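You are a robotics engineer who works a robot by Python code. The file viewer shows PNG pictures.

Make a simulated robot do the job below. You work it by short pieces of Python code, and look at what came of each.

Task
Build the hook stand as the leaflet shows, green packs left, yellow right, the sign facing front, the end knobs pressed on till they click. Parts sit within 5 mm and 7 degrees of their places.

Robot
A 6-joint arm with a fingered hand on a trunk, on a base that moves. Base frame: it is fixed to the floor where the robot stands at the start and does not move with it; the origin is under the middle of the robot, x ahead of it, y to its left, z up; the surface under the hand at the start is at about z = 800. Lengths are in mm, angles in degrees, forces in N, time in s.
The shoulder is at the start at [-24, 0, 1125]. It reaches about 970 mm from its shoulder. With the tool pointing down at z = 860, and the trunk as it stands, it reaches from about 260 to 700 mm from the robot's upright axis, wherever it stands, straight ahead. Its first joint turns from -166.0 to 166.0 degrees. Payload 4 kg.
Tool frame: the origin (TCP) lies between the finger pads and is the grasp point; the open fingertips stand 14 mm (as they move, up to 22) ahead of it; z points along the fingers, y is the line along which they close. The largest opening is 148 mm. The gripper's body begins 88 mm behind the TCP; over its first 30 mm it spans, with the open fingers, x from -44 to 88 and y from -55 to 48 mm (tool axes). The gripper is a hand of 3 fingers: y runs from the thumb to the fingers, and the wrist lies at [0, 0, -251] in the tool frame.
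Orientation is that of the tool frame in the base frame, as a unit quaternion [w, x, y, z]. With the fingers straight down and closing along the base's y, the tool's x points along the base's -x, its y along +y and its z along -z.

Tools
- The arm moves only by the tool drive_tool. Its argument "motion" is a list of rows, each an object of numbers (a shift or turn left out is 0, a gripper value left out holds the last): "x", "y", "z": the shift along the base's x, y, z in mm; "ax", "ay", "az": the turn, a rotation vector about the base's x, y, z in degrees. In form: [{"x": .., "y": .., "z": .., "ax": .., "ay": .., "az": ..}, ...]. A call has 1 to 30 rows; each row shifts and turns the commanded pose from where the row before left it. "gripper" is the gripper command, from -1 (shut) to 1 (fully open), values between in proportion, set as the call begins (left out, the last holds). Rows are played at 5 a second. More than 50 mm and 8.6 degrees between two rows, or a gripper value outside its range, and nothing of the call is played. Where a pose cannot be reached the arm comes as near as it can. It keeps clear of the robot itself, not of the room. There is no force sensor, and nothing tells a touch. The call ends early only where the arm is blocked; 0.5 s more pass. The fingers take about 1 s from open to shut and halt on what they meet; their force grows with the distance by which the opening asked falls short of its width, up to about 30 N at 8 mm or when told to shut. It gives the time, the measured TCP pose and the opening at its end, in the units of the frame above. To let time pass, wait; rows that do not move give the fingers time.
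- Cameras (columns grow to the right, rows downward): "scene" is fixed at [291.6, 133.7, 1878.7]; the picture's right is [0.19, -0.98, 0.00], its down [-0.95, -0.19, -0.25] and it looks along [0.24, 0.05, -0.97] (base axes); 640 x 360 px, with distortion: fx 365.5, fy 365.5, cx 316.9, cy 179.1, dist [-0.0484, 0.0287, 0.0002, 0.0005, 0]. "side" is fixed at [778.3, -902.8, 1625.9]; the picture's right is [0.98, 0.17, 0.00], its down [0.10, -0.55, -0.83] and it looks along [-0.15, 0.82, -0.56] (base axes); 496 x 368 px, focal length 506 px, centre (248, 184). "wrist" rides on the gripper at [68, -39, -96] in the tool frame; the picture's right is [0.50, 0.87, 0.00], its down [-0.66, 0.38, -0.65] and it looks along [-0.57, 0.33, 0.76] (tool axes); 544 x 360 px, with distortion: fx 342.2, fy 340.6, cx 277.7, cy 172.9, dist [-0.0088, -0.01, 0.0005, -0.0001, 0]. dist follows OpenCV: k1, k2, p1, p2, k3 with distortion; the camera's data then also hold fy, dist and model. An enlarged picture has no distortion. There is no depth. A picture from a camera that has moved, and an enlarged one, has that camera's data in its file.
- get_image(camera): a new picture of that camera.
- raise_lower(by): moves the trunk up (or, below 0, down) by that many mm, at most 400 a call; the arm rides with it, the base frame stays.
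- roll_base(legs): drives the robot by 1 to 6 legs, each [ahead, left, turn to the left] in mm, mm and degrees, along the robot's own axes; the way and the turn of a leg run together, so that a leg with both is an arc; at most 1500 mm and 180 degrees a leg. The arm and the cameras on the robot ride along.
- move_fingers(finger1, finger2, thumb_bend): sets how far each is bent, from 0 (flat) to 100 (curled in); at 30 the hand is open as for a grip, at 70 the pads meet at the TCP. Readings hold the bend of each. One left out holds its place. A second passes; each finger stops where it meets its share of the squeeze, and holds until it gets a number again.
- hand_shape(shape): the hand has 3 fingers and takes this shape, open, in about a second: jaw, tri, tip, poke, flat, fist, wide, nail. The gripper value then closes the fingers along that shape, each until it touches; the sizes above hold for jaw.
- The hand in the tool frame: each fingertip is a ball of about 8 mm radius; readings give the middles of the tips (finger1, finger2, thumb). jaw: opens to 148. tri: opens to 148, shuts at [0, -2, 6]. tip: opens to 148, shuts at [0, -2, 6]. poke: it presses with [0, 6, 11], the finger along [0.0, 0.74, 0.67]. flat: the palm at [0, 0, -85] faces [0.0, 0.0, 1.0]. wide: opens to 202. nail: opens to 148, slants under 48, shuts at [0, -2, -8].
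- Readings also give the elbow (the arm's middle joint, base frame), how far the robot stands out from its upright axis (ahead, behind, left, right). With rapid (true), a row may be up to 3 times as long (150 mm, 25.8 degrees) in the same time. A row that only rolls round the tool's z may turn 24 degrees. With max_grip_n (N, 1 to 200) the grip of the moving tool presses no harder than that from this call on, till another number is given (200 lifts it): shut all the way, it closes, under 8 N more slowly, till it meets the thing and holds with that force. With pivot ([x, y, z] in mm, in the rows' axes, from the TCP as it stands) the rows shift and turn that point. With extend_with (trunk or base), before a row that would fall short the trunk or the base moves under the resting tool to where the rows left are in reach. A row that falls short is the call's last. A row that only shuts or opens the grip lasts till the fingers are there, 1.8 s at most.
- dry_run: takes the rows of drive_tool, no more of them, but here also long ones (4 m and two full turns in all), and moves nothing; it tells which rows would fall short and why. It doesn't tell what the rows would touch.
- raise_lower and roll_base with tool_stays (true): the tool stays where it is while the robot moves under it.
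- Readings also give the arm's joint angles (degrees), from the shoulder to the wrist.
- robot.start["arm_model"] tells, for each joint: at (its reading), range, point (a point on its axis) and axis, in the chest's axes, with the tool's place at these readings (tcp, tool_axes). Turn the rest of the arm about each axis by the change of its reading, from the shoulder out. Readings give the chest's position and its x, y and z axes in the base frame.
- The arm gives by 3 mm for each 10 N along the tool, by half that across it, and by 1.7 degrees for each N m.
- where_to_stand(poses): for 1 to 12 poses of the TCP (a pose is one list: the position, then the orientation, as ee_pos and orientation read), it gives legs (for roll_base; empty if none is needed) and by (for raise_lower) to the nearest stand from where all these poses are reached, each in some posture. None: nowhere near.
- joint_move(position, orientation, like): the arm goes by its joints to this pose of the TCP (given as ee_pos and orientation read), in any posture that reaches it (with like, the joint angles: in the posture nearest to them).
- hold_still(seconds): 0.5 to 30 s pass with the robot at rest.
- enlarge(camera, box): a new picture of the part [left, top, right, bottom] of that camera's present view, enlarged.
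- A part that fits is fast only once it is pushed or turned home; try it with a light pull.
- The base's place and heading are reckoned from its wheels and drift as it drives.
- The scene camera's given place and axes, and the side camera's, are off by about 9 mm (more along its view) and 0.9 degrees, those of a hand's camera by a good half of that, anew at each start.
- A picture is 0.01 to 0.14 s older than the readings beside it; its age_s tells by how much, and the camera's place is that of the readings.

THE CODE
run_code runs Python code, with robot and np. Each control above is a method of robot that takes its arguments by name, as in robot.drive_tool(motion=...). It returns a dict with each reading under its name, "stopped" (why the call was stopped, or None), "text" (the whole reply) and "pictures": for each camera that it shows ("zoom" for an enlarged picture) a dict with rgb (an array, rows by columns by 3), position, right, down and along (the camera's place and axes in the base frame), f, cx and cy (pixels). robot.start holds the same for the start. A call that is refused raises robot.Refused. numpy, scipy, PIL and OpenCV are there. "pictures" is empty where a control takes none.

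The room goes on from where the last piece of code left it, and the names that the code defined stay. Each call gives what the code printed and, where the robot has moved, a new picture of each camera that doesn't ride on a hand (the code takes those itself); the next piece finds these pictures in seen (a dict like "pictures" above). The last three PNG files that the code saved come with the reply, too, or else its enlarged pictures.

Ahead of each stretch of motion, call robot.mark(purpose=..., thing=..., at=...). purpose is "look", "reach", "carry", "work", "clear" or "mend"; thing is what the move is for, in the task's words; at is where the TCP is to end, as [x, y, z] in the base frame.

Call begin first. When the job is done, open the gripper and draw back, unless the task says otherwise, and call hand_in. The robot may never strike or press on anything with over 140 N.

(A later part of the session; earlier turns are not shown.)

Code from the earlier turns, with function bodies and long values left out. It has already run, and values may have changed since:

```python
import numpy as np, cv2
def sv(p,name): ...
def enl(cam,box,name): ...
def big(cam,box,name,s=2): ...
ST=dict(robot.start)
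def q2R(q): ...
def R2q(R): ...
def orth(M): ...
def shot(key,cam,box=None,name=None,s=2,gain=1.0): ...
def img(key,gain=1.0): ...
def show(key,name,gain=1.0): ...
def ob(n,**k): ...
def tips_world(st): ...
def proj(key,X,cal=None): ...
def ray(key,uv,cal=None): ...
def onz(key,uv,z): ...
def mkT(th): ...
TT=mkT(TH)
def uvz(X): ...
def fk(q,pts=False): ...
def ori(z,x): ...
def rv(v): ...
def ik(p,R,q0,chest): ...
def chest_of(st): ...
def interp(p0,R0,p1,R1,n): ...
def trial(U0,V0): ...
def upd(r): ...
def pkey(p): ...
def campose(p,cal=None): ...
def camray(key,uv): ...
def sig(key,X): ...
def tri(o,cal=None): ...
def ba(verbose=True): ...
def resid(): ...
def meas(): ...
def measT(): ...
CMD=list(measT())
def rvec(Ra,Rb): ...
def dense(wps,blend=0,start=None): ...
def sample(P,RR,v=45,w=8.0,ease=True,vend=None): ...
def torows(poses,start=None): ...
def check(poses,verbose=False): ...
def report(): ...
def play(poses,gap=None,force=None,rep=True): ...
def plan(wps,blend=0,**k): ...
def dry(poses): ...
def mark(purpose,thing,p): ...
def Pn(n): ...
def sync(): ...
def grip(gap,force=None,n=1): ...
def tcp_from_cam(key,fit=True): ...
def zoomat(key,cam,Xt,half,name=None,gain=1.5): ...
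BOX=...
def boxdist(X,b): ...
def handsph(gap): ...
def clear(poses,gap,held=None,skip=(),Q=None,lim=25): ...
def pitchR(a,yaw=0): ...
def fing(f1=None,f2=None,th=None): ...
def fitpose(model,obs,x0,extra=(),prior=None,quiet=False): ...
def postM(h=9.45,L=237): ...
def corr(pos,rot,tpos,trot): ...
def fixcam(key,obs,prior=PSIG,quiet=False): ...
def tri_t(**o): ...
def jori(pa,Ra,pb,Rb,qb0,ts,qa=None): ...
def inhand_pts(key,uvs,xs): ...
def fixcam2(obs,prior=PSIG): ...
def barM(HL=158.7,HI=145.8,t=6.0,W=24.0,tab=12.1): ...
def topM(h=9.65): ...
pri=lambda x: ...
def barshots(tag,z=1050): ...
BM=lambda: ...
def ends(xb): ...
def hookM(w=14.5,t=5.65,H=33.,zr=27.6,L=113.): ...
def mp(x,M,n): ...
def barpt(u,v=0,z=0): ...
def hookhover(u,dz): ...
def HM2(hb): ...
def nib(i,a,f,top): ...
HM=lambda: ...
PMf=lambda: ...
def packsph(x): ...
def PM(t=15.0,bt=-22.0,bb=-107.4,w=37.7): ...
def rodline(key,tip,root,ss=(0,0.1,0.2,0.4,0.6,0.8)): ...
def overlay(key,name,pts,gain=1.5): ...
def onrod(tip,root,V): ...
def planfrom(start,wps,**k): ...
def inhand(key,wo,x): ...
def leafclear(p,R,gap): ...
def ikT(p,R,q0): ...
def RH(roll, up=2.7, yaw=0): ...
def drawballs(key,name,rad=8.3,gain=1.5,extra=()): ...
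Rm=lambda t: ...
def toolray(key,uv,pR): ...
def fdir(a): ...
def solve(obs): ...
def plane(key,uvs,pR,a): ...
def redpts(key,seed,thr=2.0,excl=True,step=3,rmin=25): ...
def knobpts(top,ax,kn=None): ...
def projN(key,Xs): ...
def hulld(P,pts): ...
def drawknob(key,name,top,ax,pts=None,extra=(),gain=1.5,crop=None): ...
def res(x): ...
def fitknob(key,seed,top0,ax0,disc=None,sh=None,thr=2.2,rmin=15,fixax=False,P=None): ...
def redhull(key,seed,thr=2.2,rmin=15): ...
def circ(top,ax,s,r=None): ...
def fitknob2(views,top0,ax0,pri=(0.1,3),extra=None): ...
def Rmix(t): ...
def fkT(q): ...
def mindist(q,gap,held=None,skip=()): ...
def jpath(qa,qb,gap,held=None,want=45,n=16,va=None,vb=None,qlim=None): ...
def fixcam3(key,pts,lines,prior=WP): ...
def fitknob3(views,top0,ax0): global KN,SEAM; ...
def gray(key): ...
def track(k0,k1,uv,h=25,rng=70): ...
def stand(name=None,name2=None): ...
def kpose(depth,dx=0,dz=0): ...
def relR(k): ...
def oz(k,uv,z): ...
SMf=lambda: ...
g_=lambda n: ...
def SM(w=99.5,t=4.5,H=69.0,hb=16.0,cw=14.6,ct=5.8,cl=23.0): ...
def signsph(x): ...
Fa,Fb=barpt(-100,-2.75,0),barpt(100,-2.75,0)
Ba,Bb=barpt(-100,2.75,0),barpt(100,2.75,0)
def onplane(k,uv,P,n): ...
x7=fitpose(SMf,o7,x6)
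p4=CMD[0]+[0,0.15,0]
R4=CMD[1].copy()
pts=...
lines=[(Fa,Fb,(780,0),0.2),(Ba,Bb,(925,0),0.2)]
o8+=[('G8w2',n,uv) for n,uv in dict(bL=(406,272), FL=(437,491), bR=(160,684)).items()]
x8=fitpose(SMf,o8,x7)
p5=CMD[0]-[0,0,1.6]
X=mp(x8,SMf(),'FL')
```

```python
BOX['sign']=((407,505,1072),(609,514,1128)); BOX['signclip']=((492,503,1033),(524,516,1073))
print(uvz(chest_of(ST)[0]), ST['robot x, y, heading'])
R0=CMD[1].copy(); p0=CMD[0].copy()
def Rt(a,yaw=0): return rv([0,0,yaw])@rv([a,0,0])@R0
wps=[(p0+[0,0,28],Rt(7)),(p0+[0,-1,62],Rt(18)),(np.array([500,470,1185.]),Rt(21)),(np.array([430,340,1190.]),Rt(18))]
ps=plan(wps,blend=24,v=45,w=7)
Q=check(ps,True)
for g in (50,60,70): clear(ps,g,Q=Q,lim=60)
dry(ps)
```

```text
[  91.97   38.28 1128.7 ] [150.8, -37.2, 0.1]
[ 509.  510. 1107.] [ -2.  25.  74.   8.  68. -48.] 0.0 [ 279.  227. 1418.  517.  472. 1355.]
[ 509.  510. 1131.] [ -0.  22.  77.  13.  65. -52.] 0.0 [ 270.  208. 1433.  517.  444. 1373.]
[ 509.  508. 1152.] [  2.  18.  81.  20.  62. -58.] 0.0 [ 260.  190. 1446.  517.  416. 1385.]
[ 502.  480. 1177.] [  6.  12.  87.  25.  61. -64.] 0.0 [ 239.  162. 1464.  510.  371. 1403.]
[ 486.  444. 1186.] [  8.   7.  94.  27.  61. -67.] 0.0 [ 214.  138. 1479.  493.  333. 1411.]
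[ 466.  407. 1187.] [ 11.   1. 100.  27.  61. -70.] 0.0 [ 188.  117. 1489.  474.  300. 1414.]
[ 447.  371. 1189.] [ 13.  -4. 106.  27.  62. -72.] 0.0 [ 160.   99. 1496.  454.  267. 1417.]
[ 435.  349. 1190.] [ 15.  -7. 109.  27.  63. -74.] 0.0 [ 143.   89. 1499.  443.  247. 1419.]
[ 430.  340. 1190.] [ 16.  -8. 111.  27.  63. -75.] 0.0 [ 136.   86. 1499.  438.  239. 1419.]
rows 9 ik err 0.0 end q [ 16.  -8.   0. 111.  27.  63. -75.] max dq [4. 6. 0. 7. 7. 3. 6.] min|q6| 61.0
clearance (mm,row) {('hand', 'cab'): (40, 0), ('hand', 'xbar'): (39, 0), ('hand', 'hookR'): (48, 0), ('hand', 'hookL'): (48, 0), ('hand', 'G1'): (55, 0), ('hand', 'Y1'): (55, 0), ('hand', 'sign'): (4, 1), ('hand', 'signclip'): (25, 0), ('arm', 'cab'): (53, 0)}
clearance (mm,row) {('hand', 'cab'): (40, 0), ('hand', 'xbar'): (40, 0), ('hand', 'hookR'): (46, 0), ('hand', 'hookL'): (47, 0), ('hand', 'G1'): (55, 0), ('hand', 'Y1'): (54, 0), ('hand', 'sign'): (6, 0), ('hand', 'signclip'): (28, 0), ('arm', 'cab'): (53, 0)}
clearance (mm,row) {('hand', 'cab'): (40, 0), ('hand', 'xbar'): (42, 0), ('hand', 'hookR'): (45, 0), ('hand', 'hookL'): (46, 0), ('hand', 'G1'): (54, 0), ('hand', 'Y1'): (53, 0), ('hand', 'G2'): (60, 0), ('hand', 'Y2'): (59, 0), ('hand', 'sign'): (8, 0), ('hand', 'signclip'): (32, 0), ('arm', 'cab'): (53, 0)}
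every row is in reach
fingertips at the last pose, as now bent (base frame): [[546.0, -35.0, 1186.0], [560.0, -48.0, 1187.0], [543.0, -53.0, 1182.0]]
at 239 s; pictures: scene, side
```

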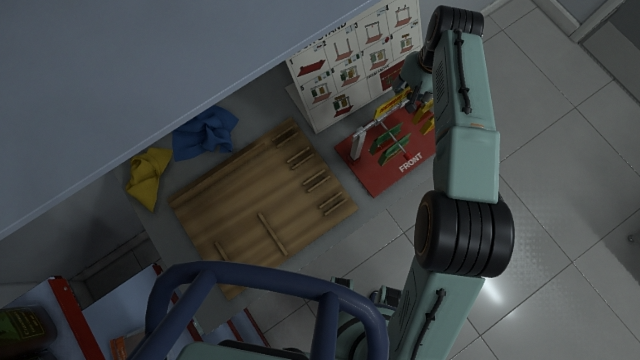

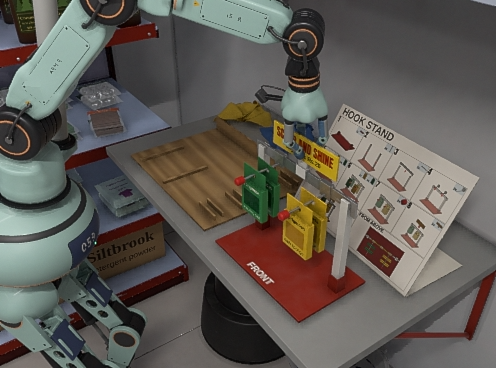

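```python
wps=[(p0+[0,3,28],Rt(6)),(p0+[0,3,64],Rt(17)),(np.array([500,470,1188.]),Rt(21)),(np.array([420,330,1192.]),Rt(18))]
ps=plan(wps,blend=24,v=45,w=7)
fine=[(p0,R0)]
for p,R in ps:
    fine+=interp(fine[-1][0],fine[-1][1],p,R,5)
Qf=check(fine)
for g in (100,148): clear(fine,g,Q=Qf,lim=45)
for g in (20,40,60): clear(fine[:1],g,lim=30)
dry(ps)
```

```text
rows 46 ik err 0.0 end q [ 17. -10.   0. 112.  27.  64. -75.] max dq [1. 1. 0. 2. 1. 1. 1.] min|q6| 61.0
clearance (mm,row) {('hand', 'cab'): (37, 8), ('hand', 'xbar'): (35, 0), ('hand', 'hookR'): (34, 0), ('hand', 'hookL'): (35, 0), ('hand', 'sign'): (13, 0), ('hand', 'signclip'): (37, 0)}
clearance (mm,row) {('hand', 'cab'): (37, 8), ('hand', 'xbar'): (44, 0), ('hand', 'hookR'): (41, 0), ('hand', 'hookL'): (43, 0), ('hand', 'Y2'): (44, 0), ('hand', 'sign'): (16, 0)}
clearance (mm,row) {('hand', 'xbar'): (24, 0), ('hand', 'sign'): (-4, 0), ('hand', 'signclip'): (9, 0)}
clearance (mm,row) {('hand', 'xbar'): (26, 0), ('hand', 'sign'): (1, 0), ('hand', 'signclip'): (13, 0)}
clearance (mm,row) {('hand', 'xbar'): (29, 0), ('hand', 'sign'): (6, 0), ('hand', 'signclip'): (20, 0)}
every row is in reach
fingertips at the last pose, as now bent (base frame): [[532.0, -35.0, 1189.0], [546.0, -48.0, 1189.0], [529.0, -53.0, 1184.0]]
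at 239 s; pictures: scene, side
```

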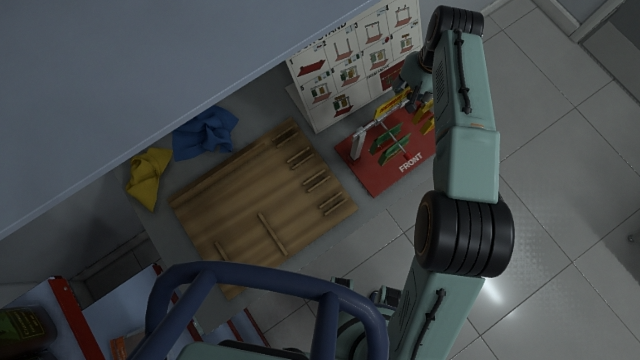

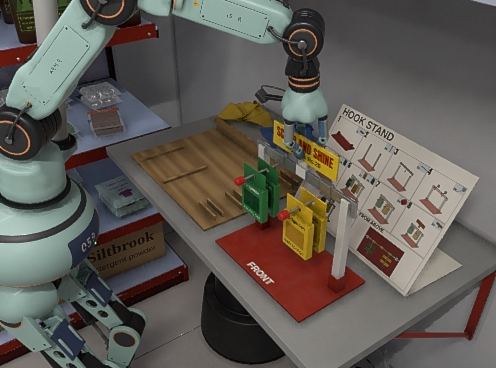

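```python
mark('clear','sign',ps[-1][0])
fing(46,46,46)
zoomat('H1z','side',(508,509,1075),48,'a.png',gain=1.4)
shot('H1w','wrist',None,'b.png',gain=1.4)
for uv in [(426,420),(513,575),(520,481),(865,355),(836,601),(548,487),(680,570)]:
    print(uv,track('G9z','H1z',np.array(uv,float),h=16,rng=30))
```

```text
t 239.9 stopped None TCP [ 509.13  512.46 1095.5 ] err [-0.14  2.42 -0.42] rot err [-0.05 -0.36 -0.14] gap 45.4 tips [[25.2, 14.9, 6.9], [-26.6, 16.1, 7.5], [0.1, -40.4, 6.5]] q [-3.6, 27.2, 0.0, 72.4, 4.8, 69.6, -45.6]
bend [58.0, 57.0, 54.0]
(426, 420) (array([-2.57,  1.14]), np.float32(0.93437284))
(513, 575) (array([-0.03,  1.75]), np.float32(0.9796676))
(520, 481) (array([-2.4 ,  2.13]), np.float32(0.95126003))
(865, 355) (array([-11.65,   5.96]), np.float32(0.86163473))
(836, 601) (array([-5.57,  3.53]), np.float32(0.9632229))
(548, 487) (array([-2.21,  1.49]), np.float32(0.8922503))
(680, 570) (array([-1.3 ,  1.41]), np.float32(0.9160856))
at 240 s; pictures: scene, side, a.png, b.png
```

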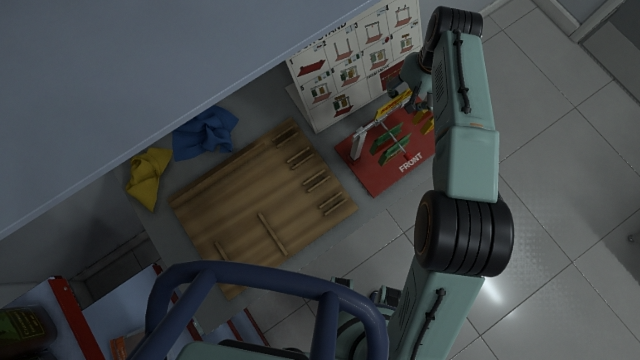

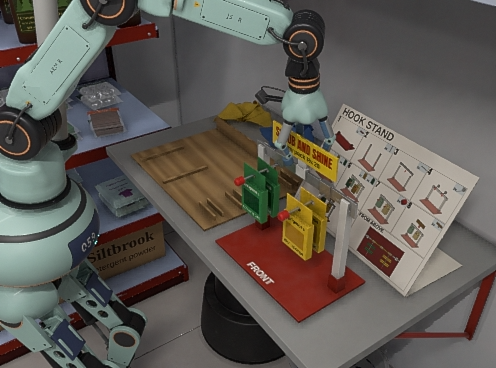

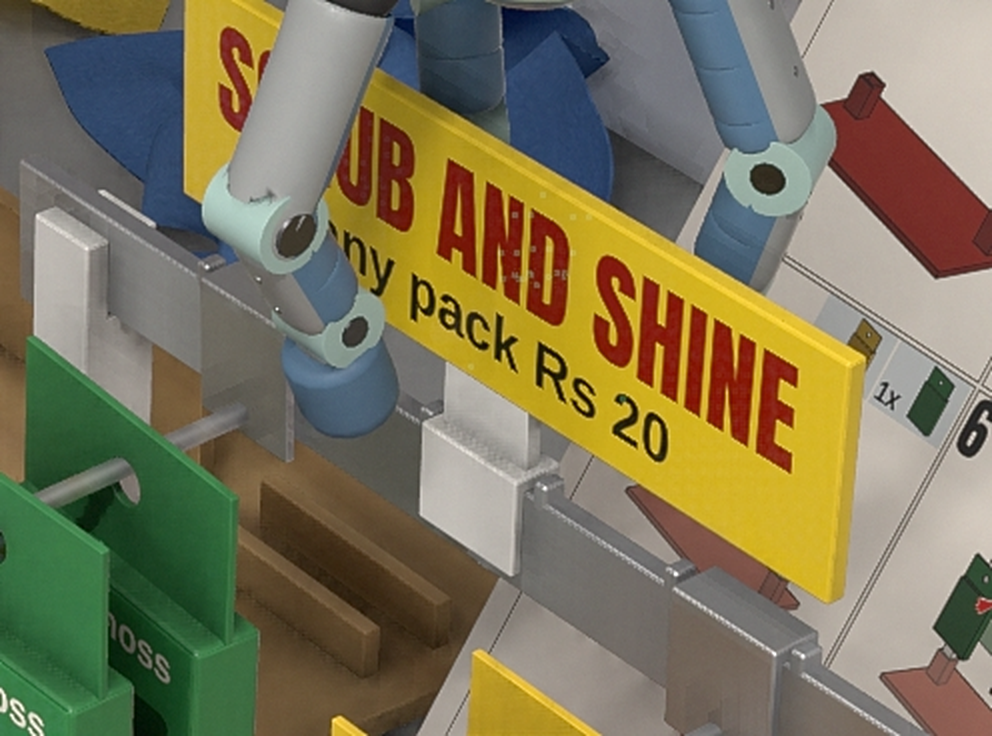

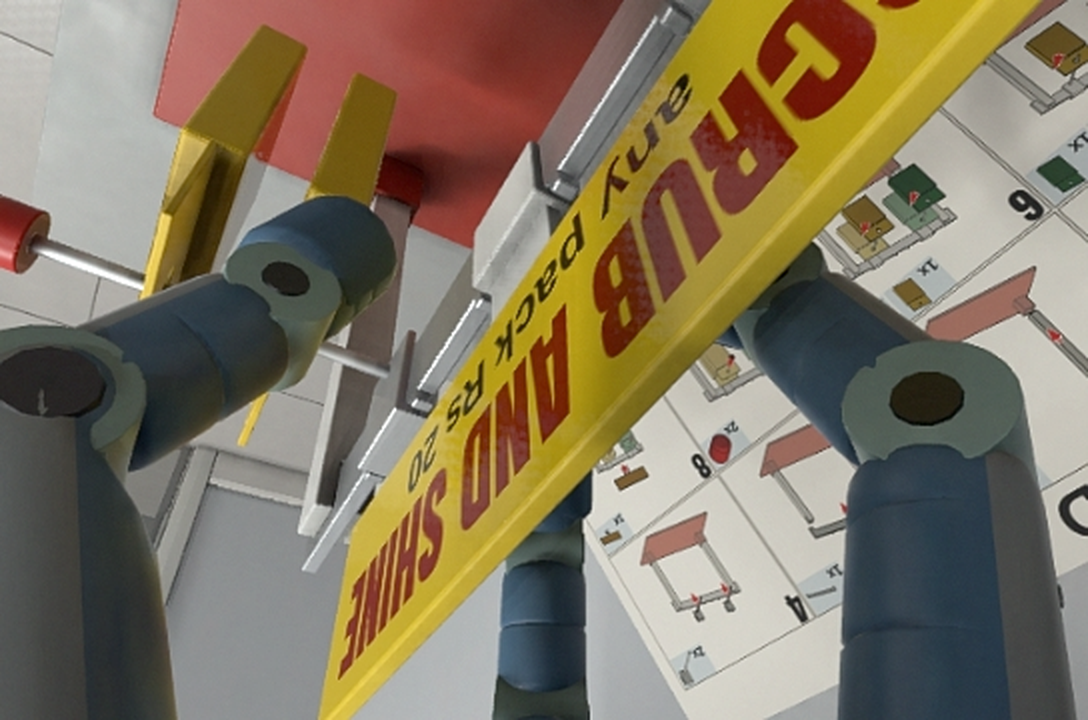

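```python
mark('clear','sign',ps[-1][0])
play([(p0,R0)]+ps,gap=148)
out=stand('a.png','b.png')
shot('H2w','wrist',None,'c.png',gain=1.4)
```

```text
t 243.1 stopped None TCP [ 421.86  330.76 1191.6 ] err [ 1.86  0.76 -0.4 ] rot err [ 0.04 -0.16 -0.48] gap 148.3 tips [[70.7, 41.2, 5.5], [-70.7, 40.9, 5.7], [0.1, -82.4, 6.3]] q [16.8, -10.2, 0.0, 112.3, 27.1, 63.2, -75.0]
baseFR px [-0. -0.] 1.0 | baseBR px [34.5 37.8] 0.59 | postR [-0.  0. -0.] 0.98 | postL [ 0.  -0.1 -0. ] 0.98 | clipL [ 0.  -0.1 -0.1] 0.9 | clipR [-0.  -0.1 -0.1] 0.95 | G1 [ 0.1 -0.1 -0. ] 0.92 | G2 [ 0.2 -0.  -0.4] 0.98 | Y1 [ 0.  -0.1  0. ] 0.98 | Y2 [-0.1 -0.1  0. ] 0.99 | tipR [  2.6   9.6 -16.1] 0.56 |
at 243 s; pictures: scene, side, a.png, b.png, c.png
```

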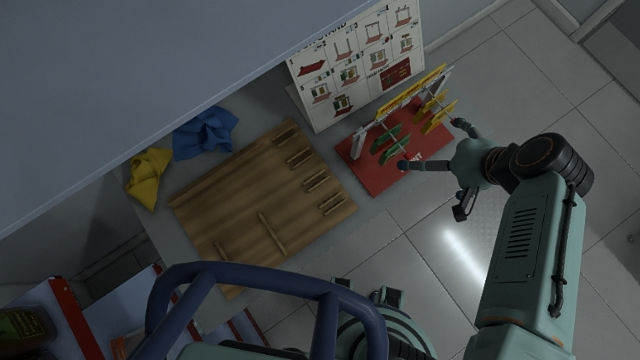

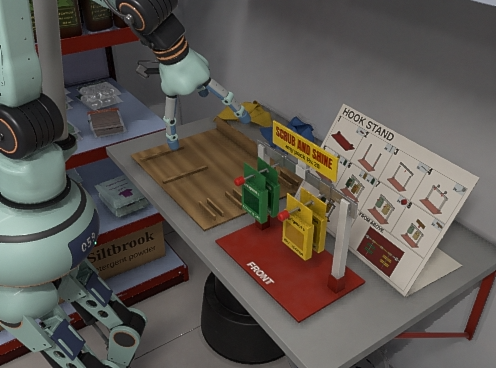

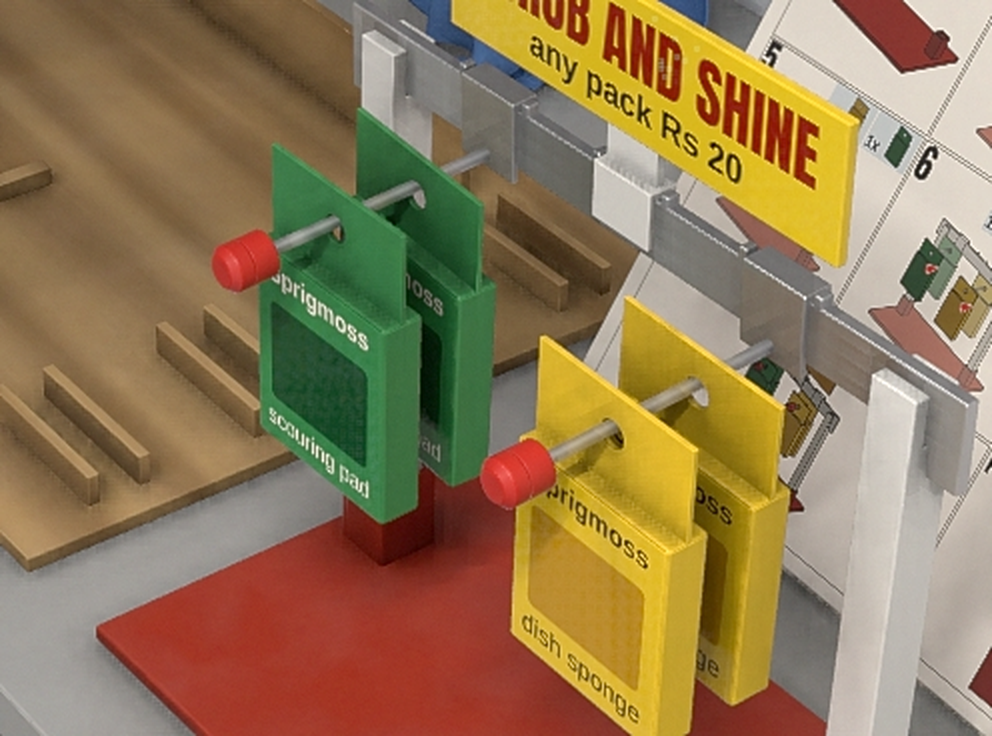

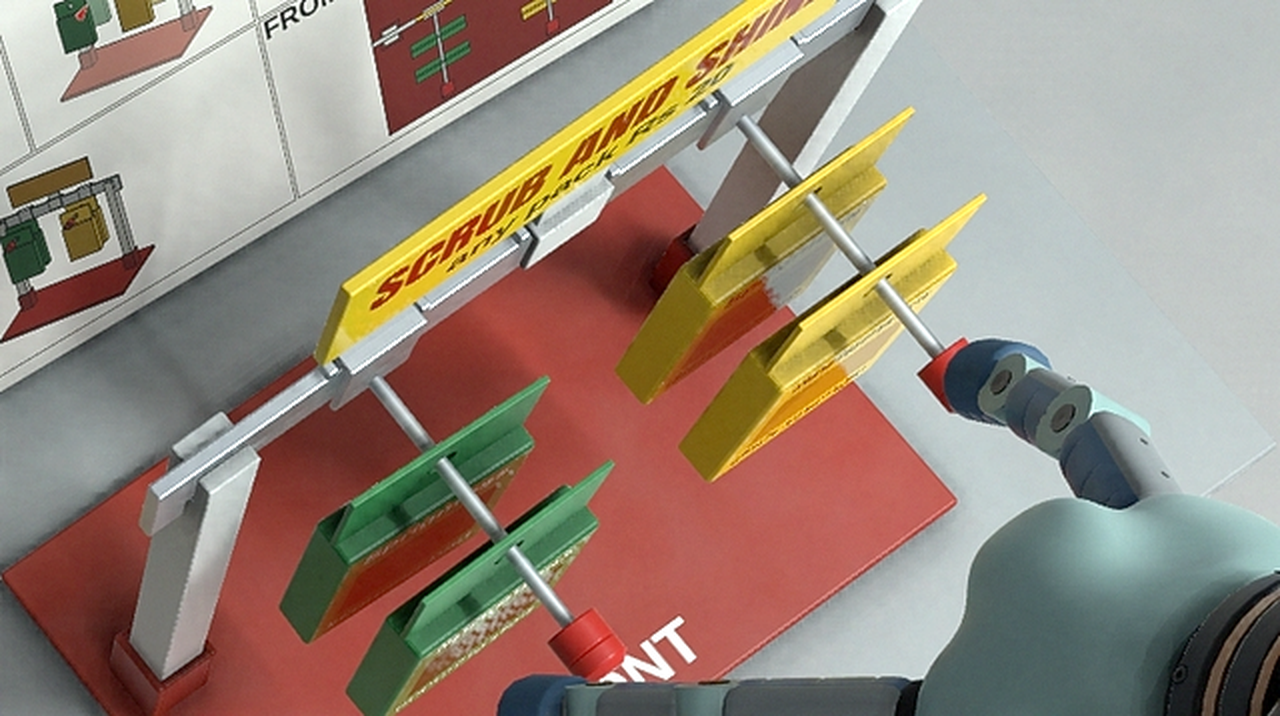

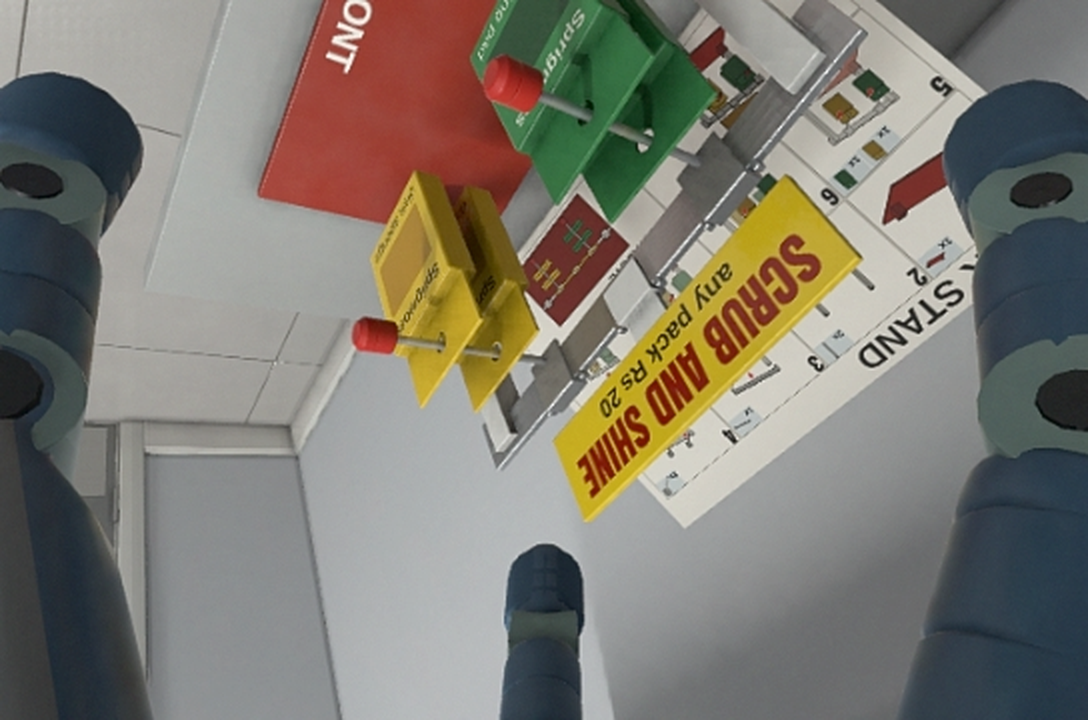

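```python
zoomat('H3s','side',(508,509,1090),60,None)
zoomat('H3c','scene',(508,509,1090),60,None)
M=SMf()
x0=np.array([508.2,508.8,1057.5,1.5,0,0.6])
overlay('H3s','a.png',[mp(x0,M,n) for n in M],gain=1.4)
overlay('H3c','b.png',[mp(x0,M,n) for n in ('TLf','TRf','TLb','TRb','BLf','BRf','FL','FR','bL','bR')],gain=2)
shot('H3l','scene',[280,0,440,135],'c.png',gain=1.8)
```

```text
at 243 s; pictures: a.png, b.png, c.png
```

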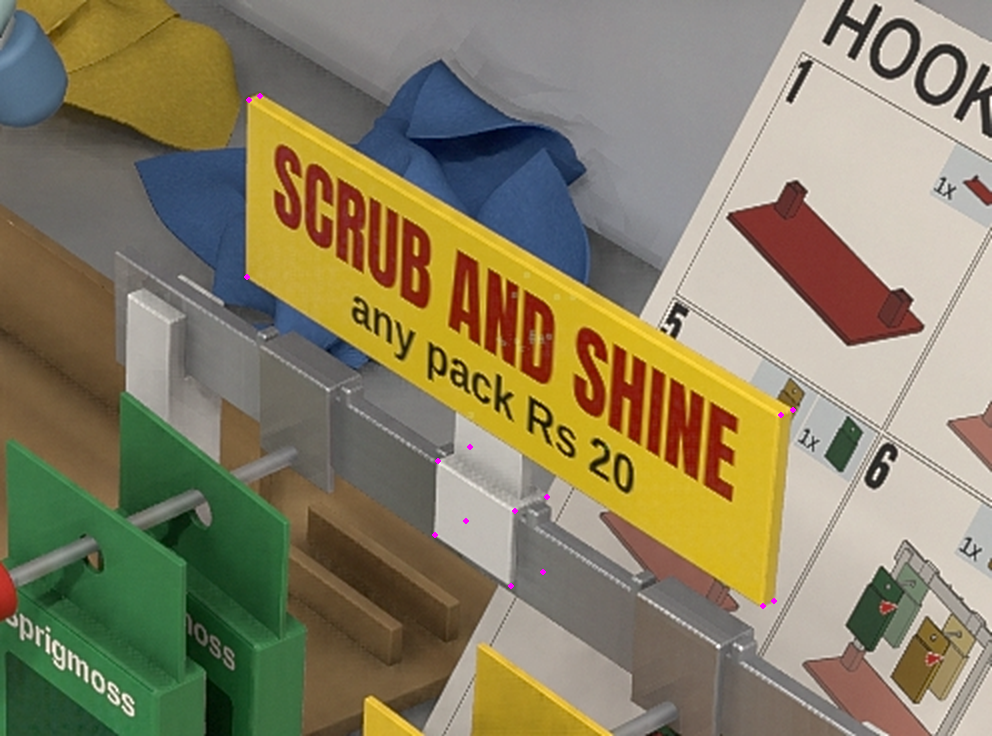

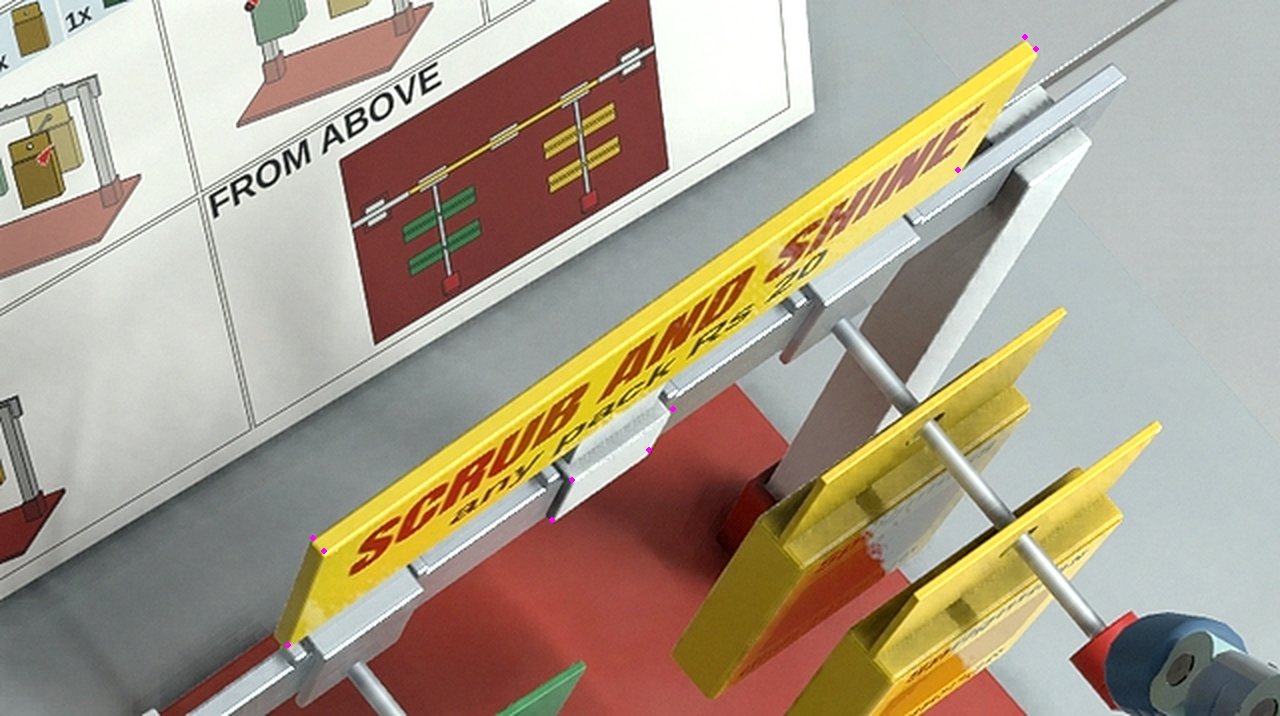

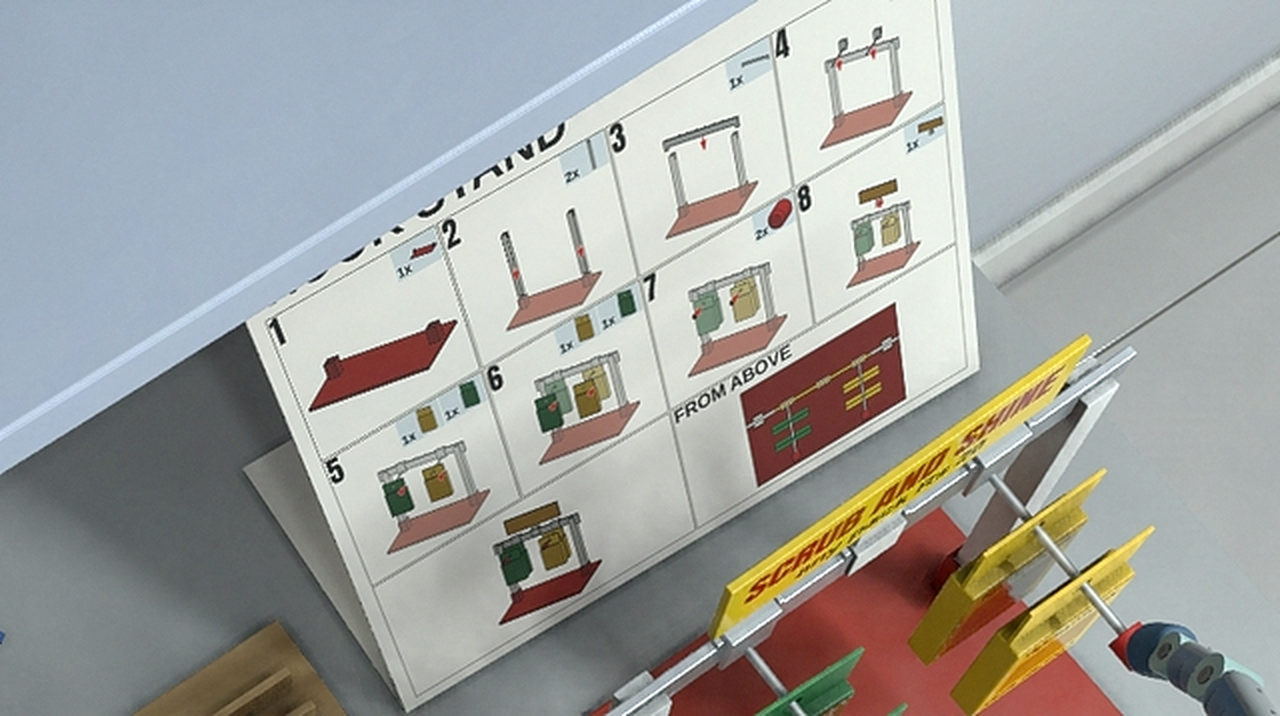

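```python
from PIL import Image
for cam,nm in (('scene','a.png'),('side','b.png')):
    a=robot.start['pictures'][cam]['rgb']; b=robot.get_image(camera=cam)['pictures'][cam]['rgb']
    im=np.concatenate([a,b],axis=0 if cam=='scene' else 1).astype(float)*1.4
    I=Image.fromarray(np.clip(im,0,255).astype(np.uint8)); I=I.resize((int(I.width*1.5),int(I.height*1.5)),Image.LANCZOS); I.save(nm)
```

```text
at 243 s; pictures: a.png, b.png
```

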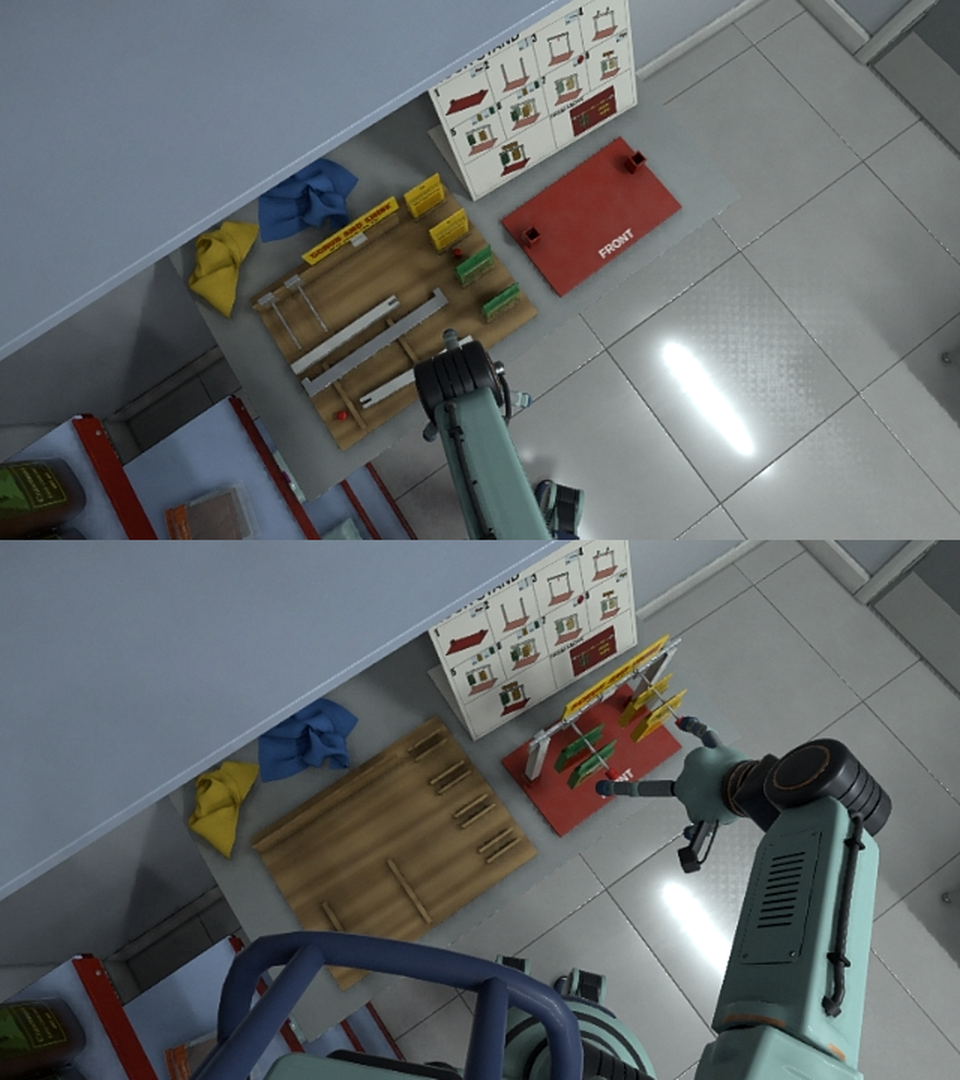

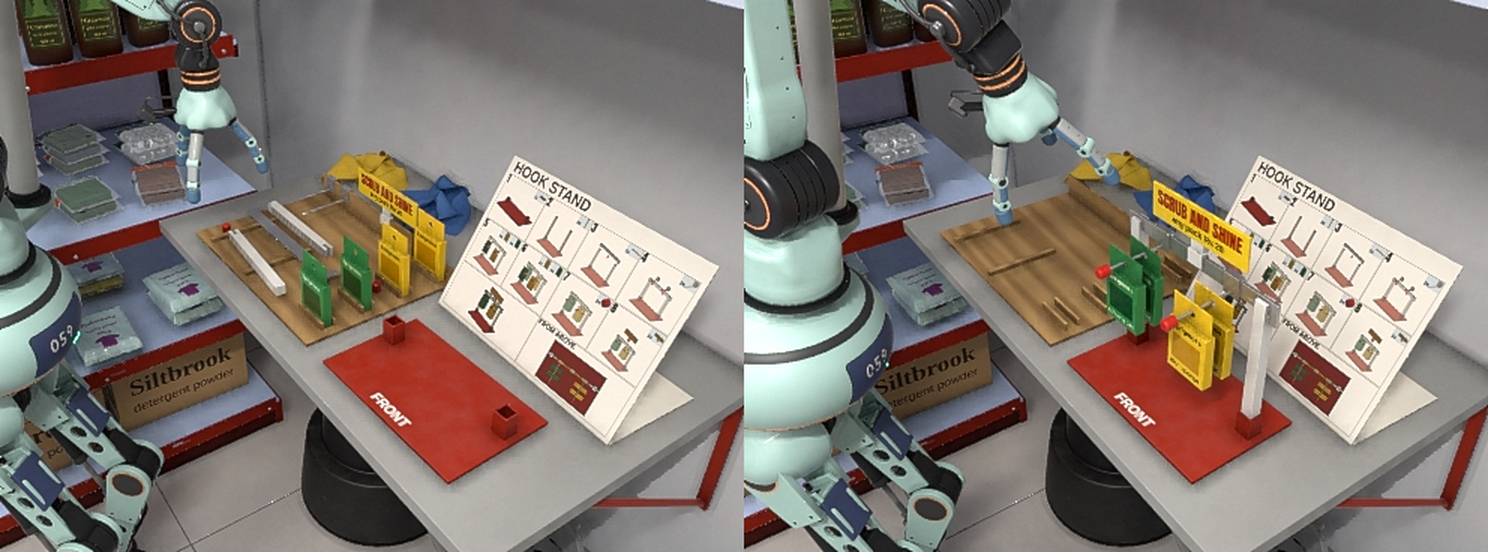

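Request:
hand_in()

```text
Handed in.
```

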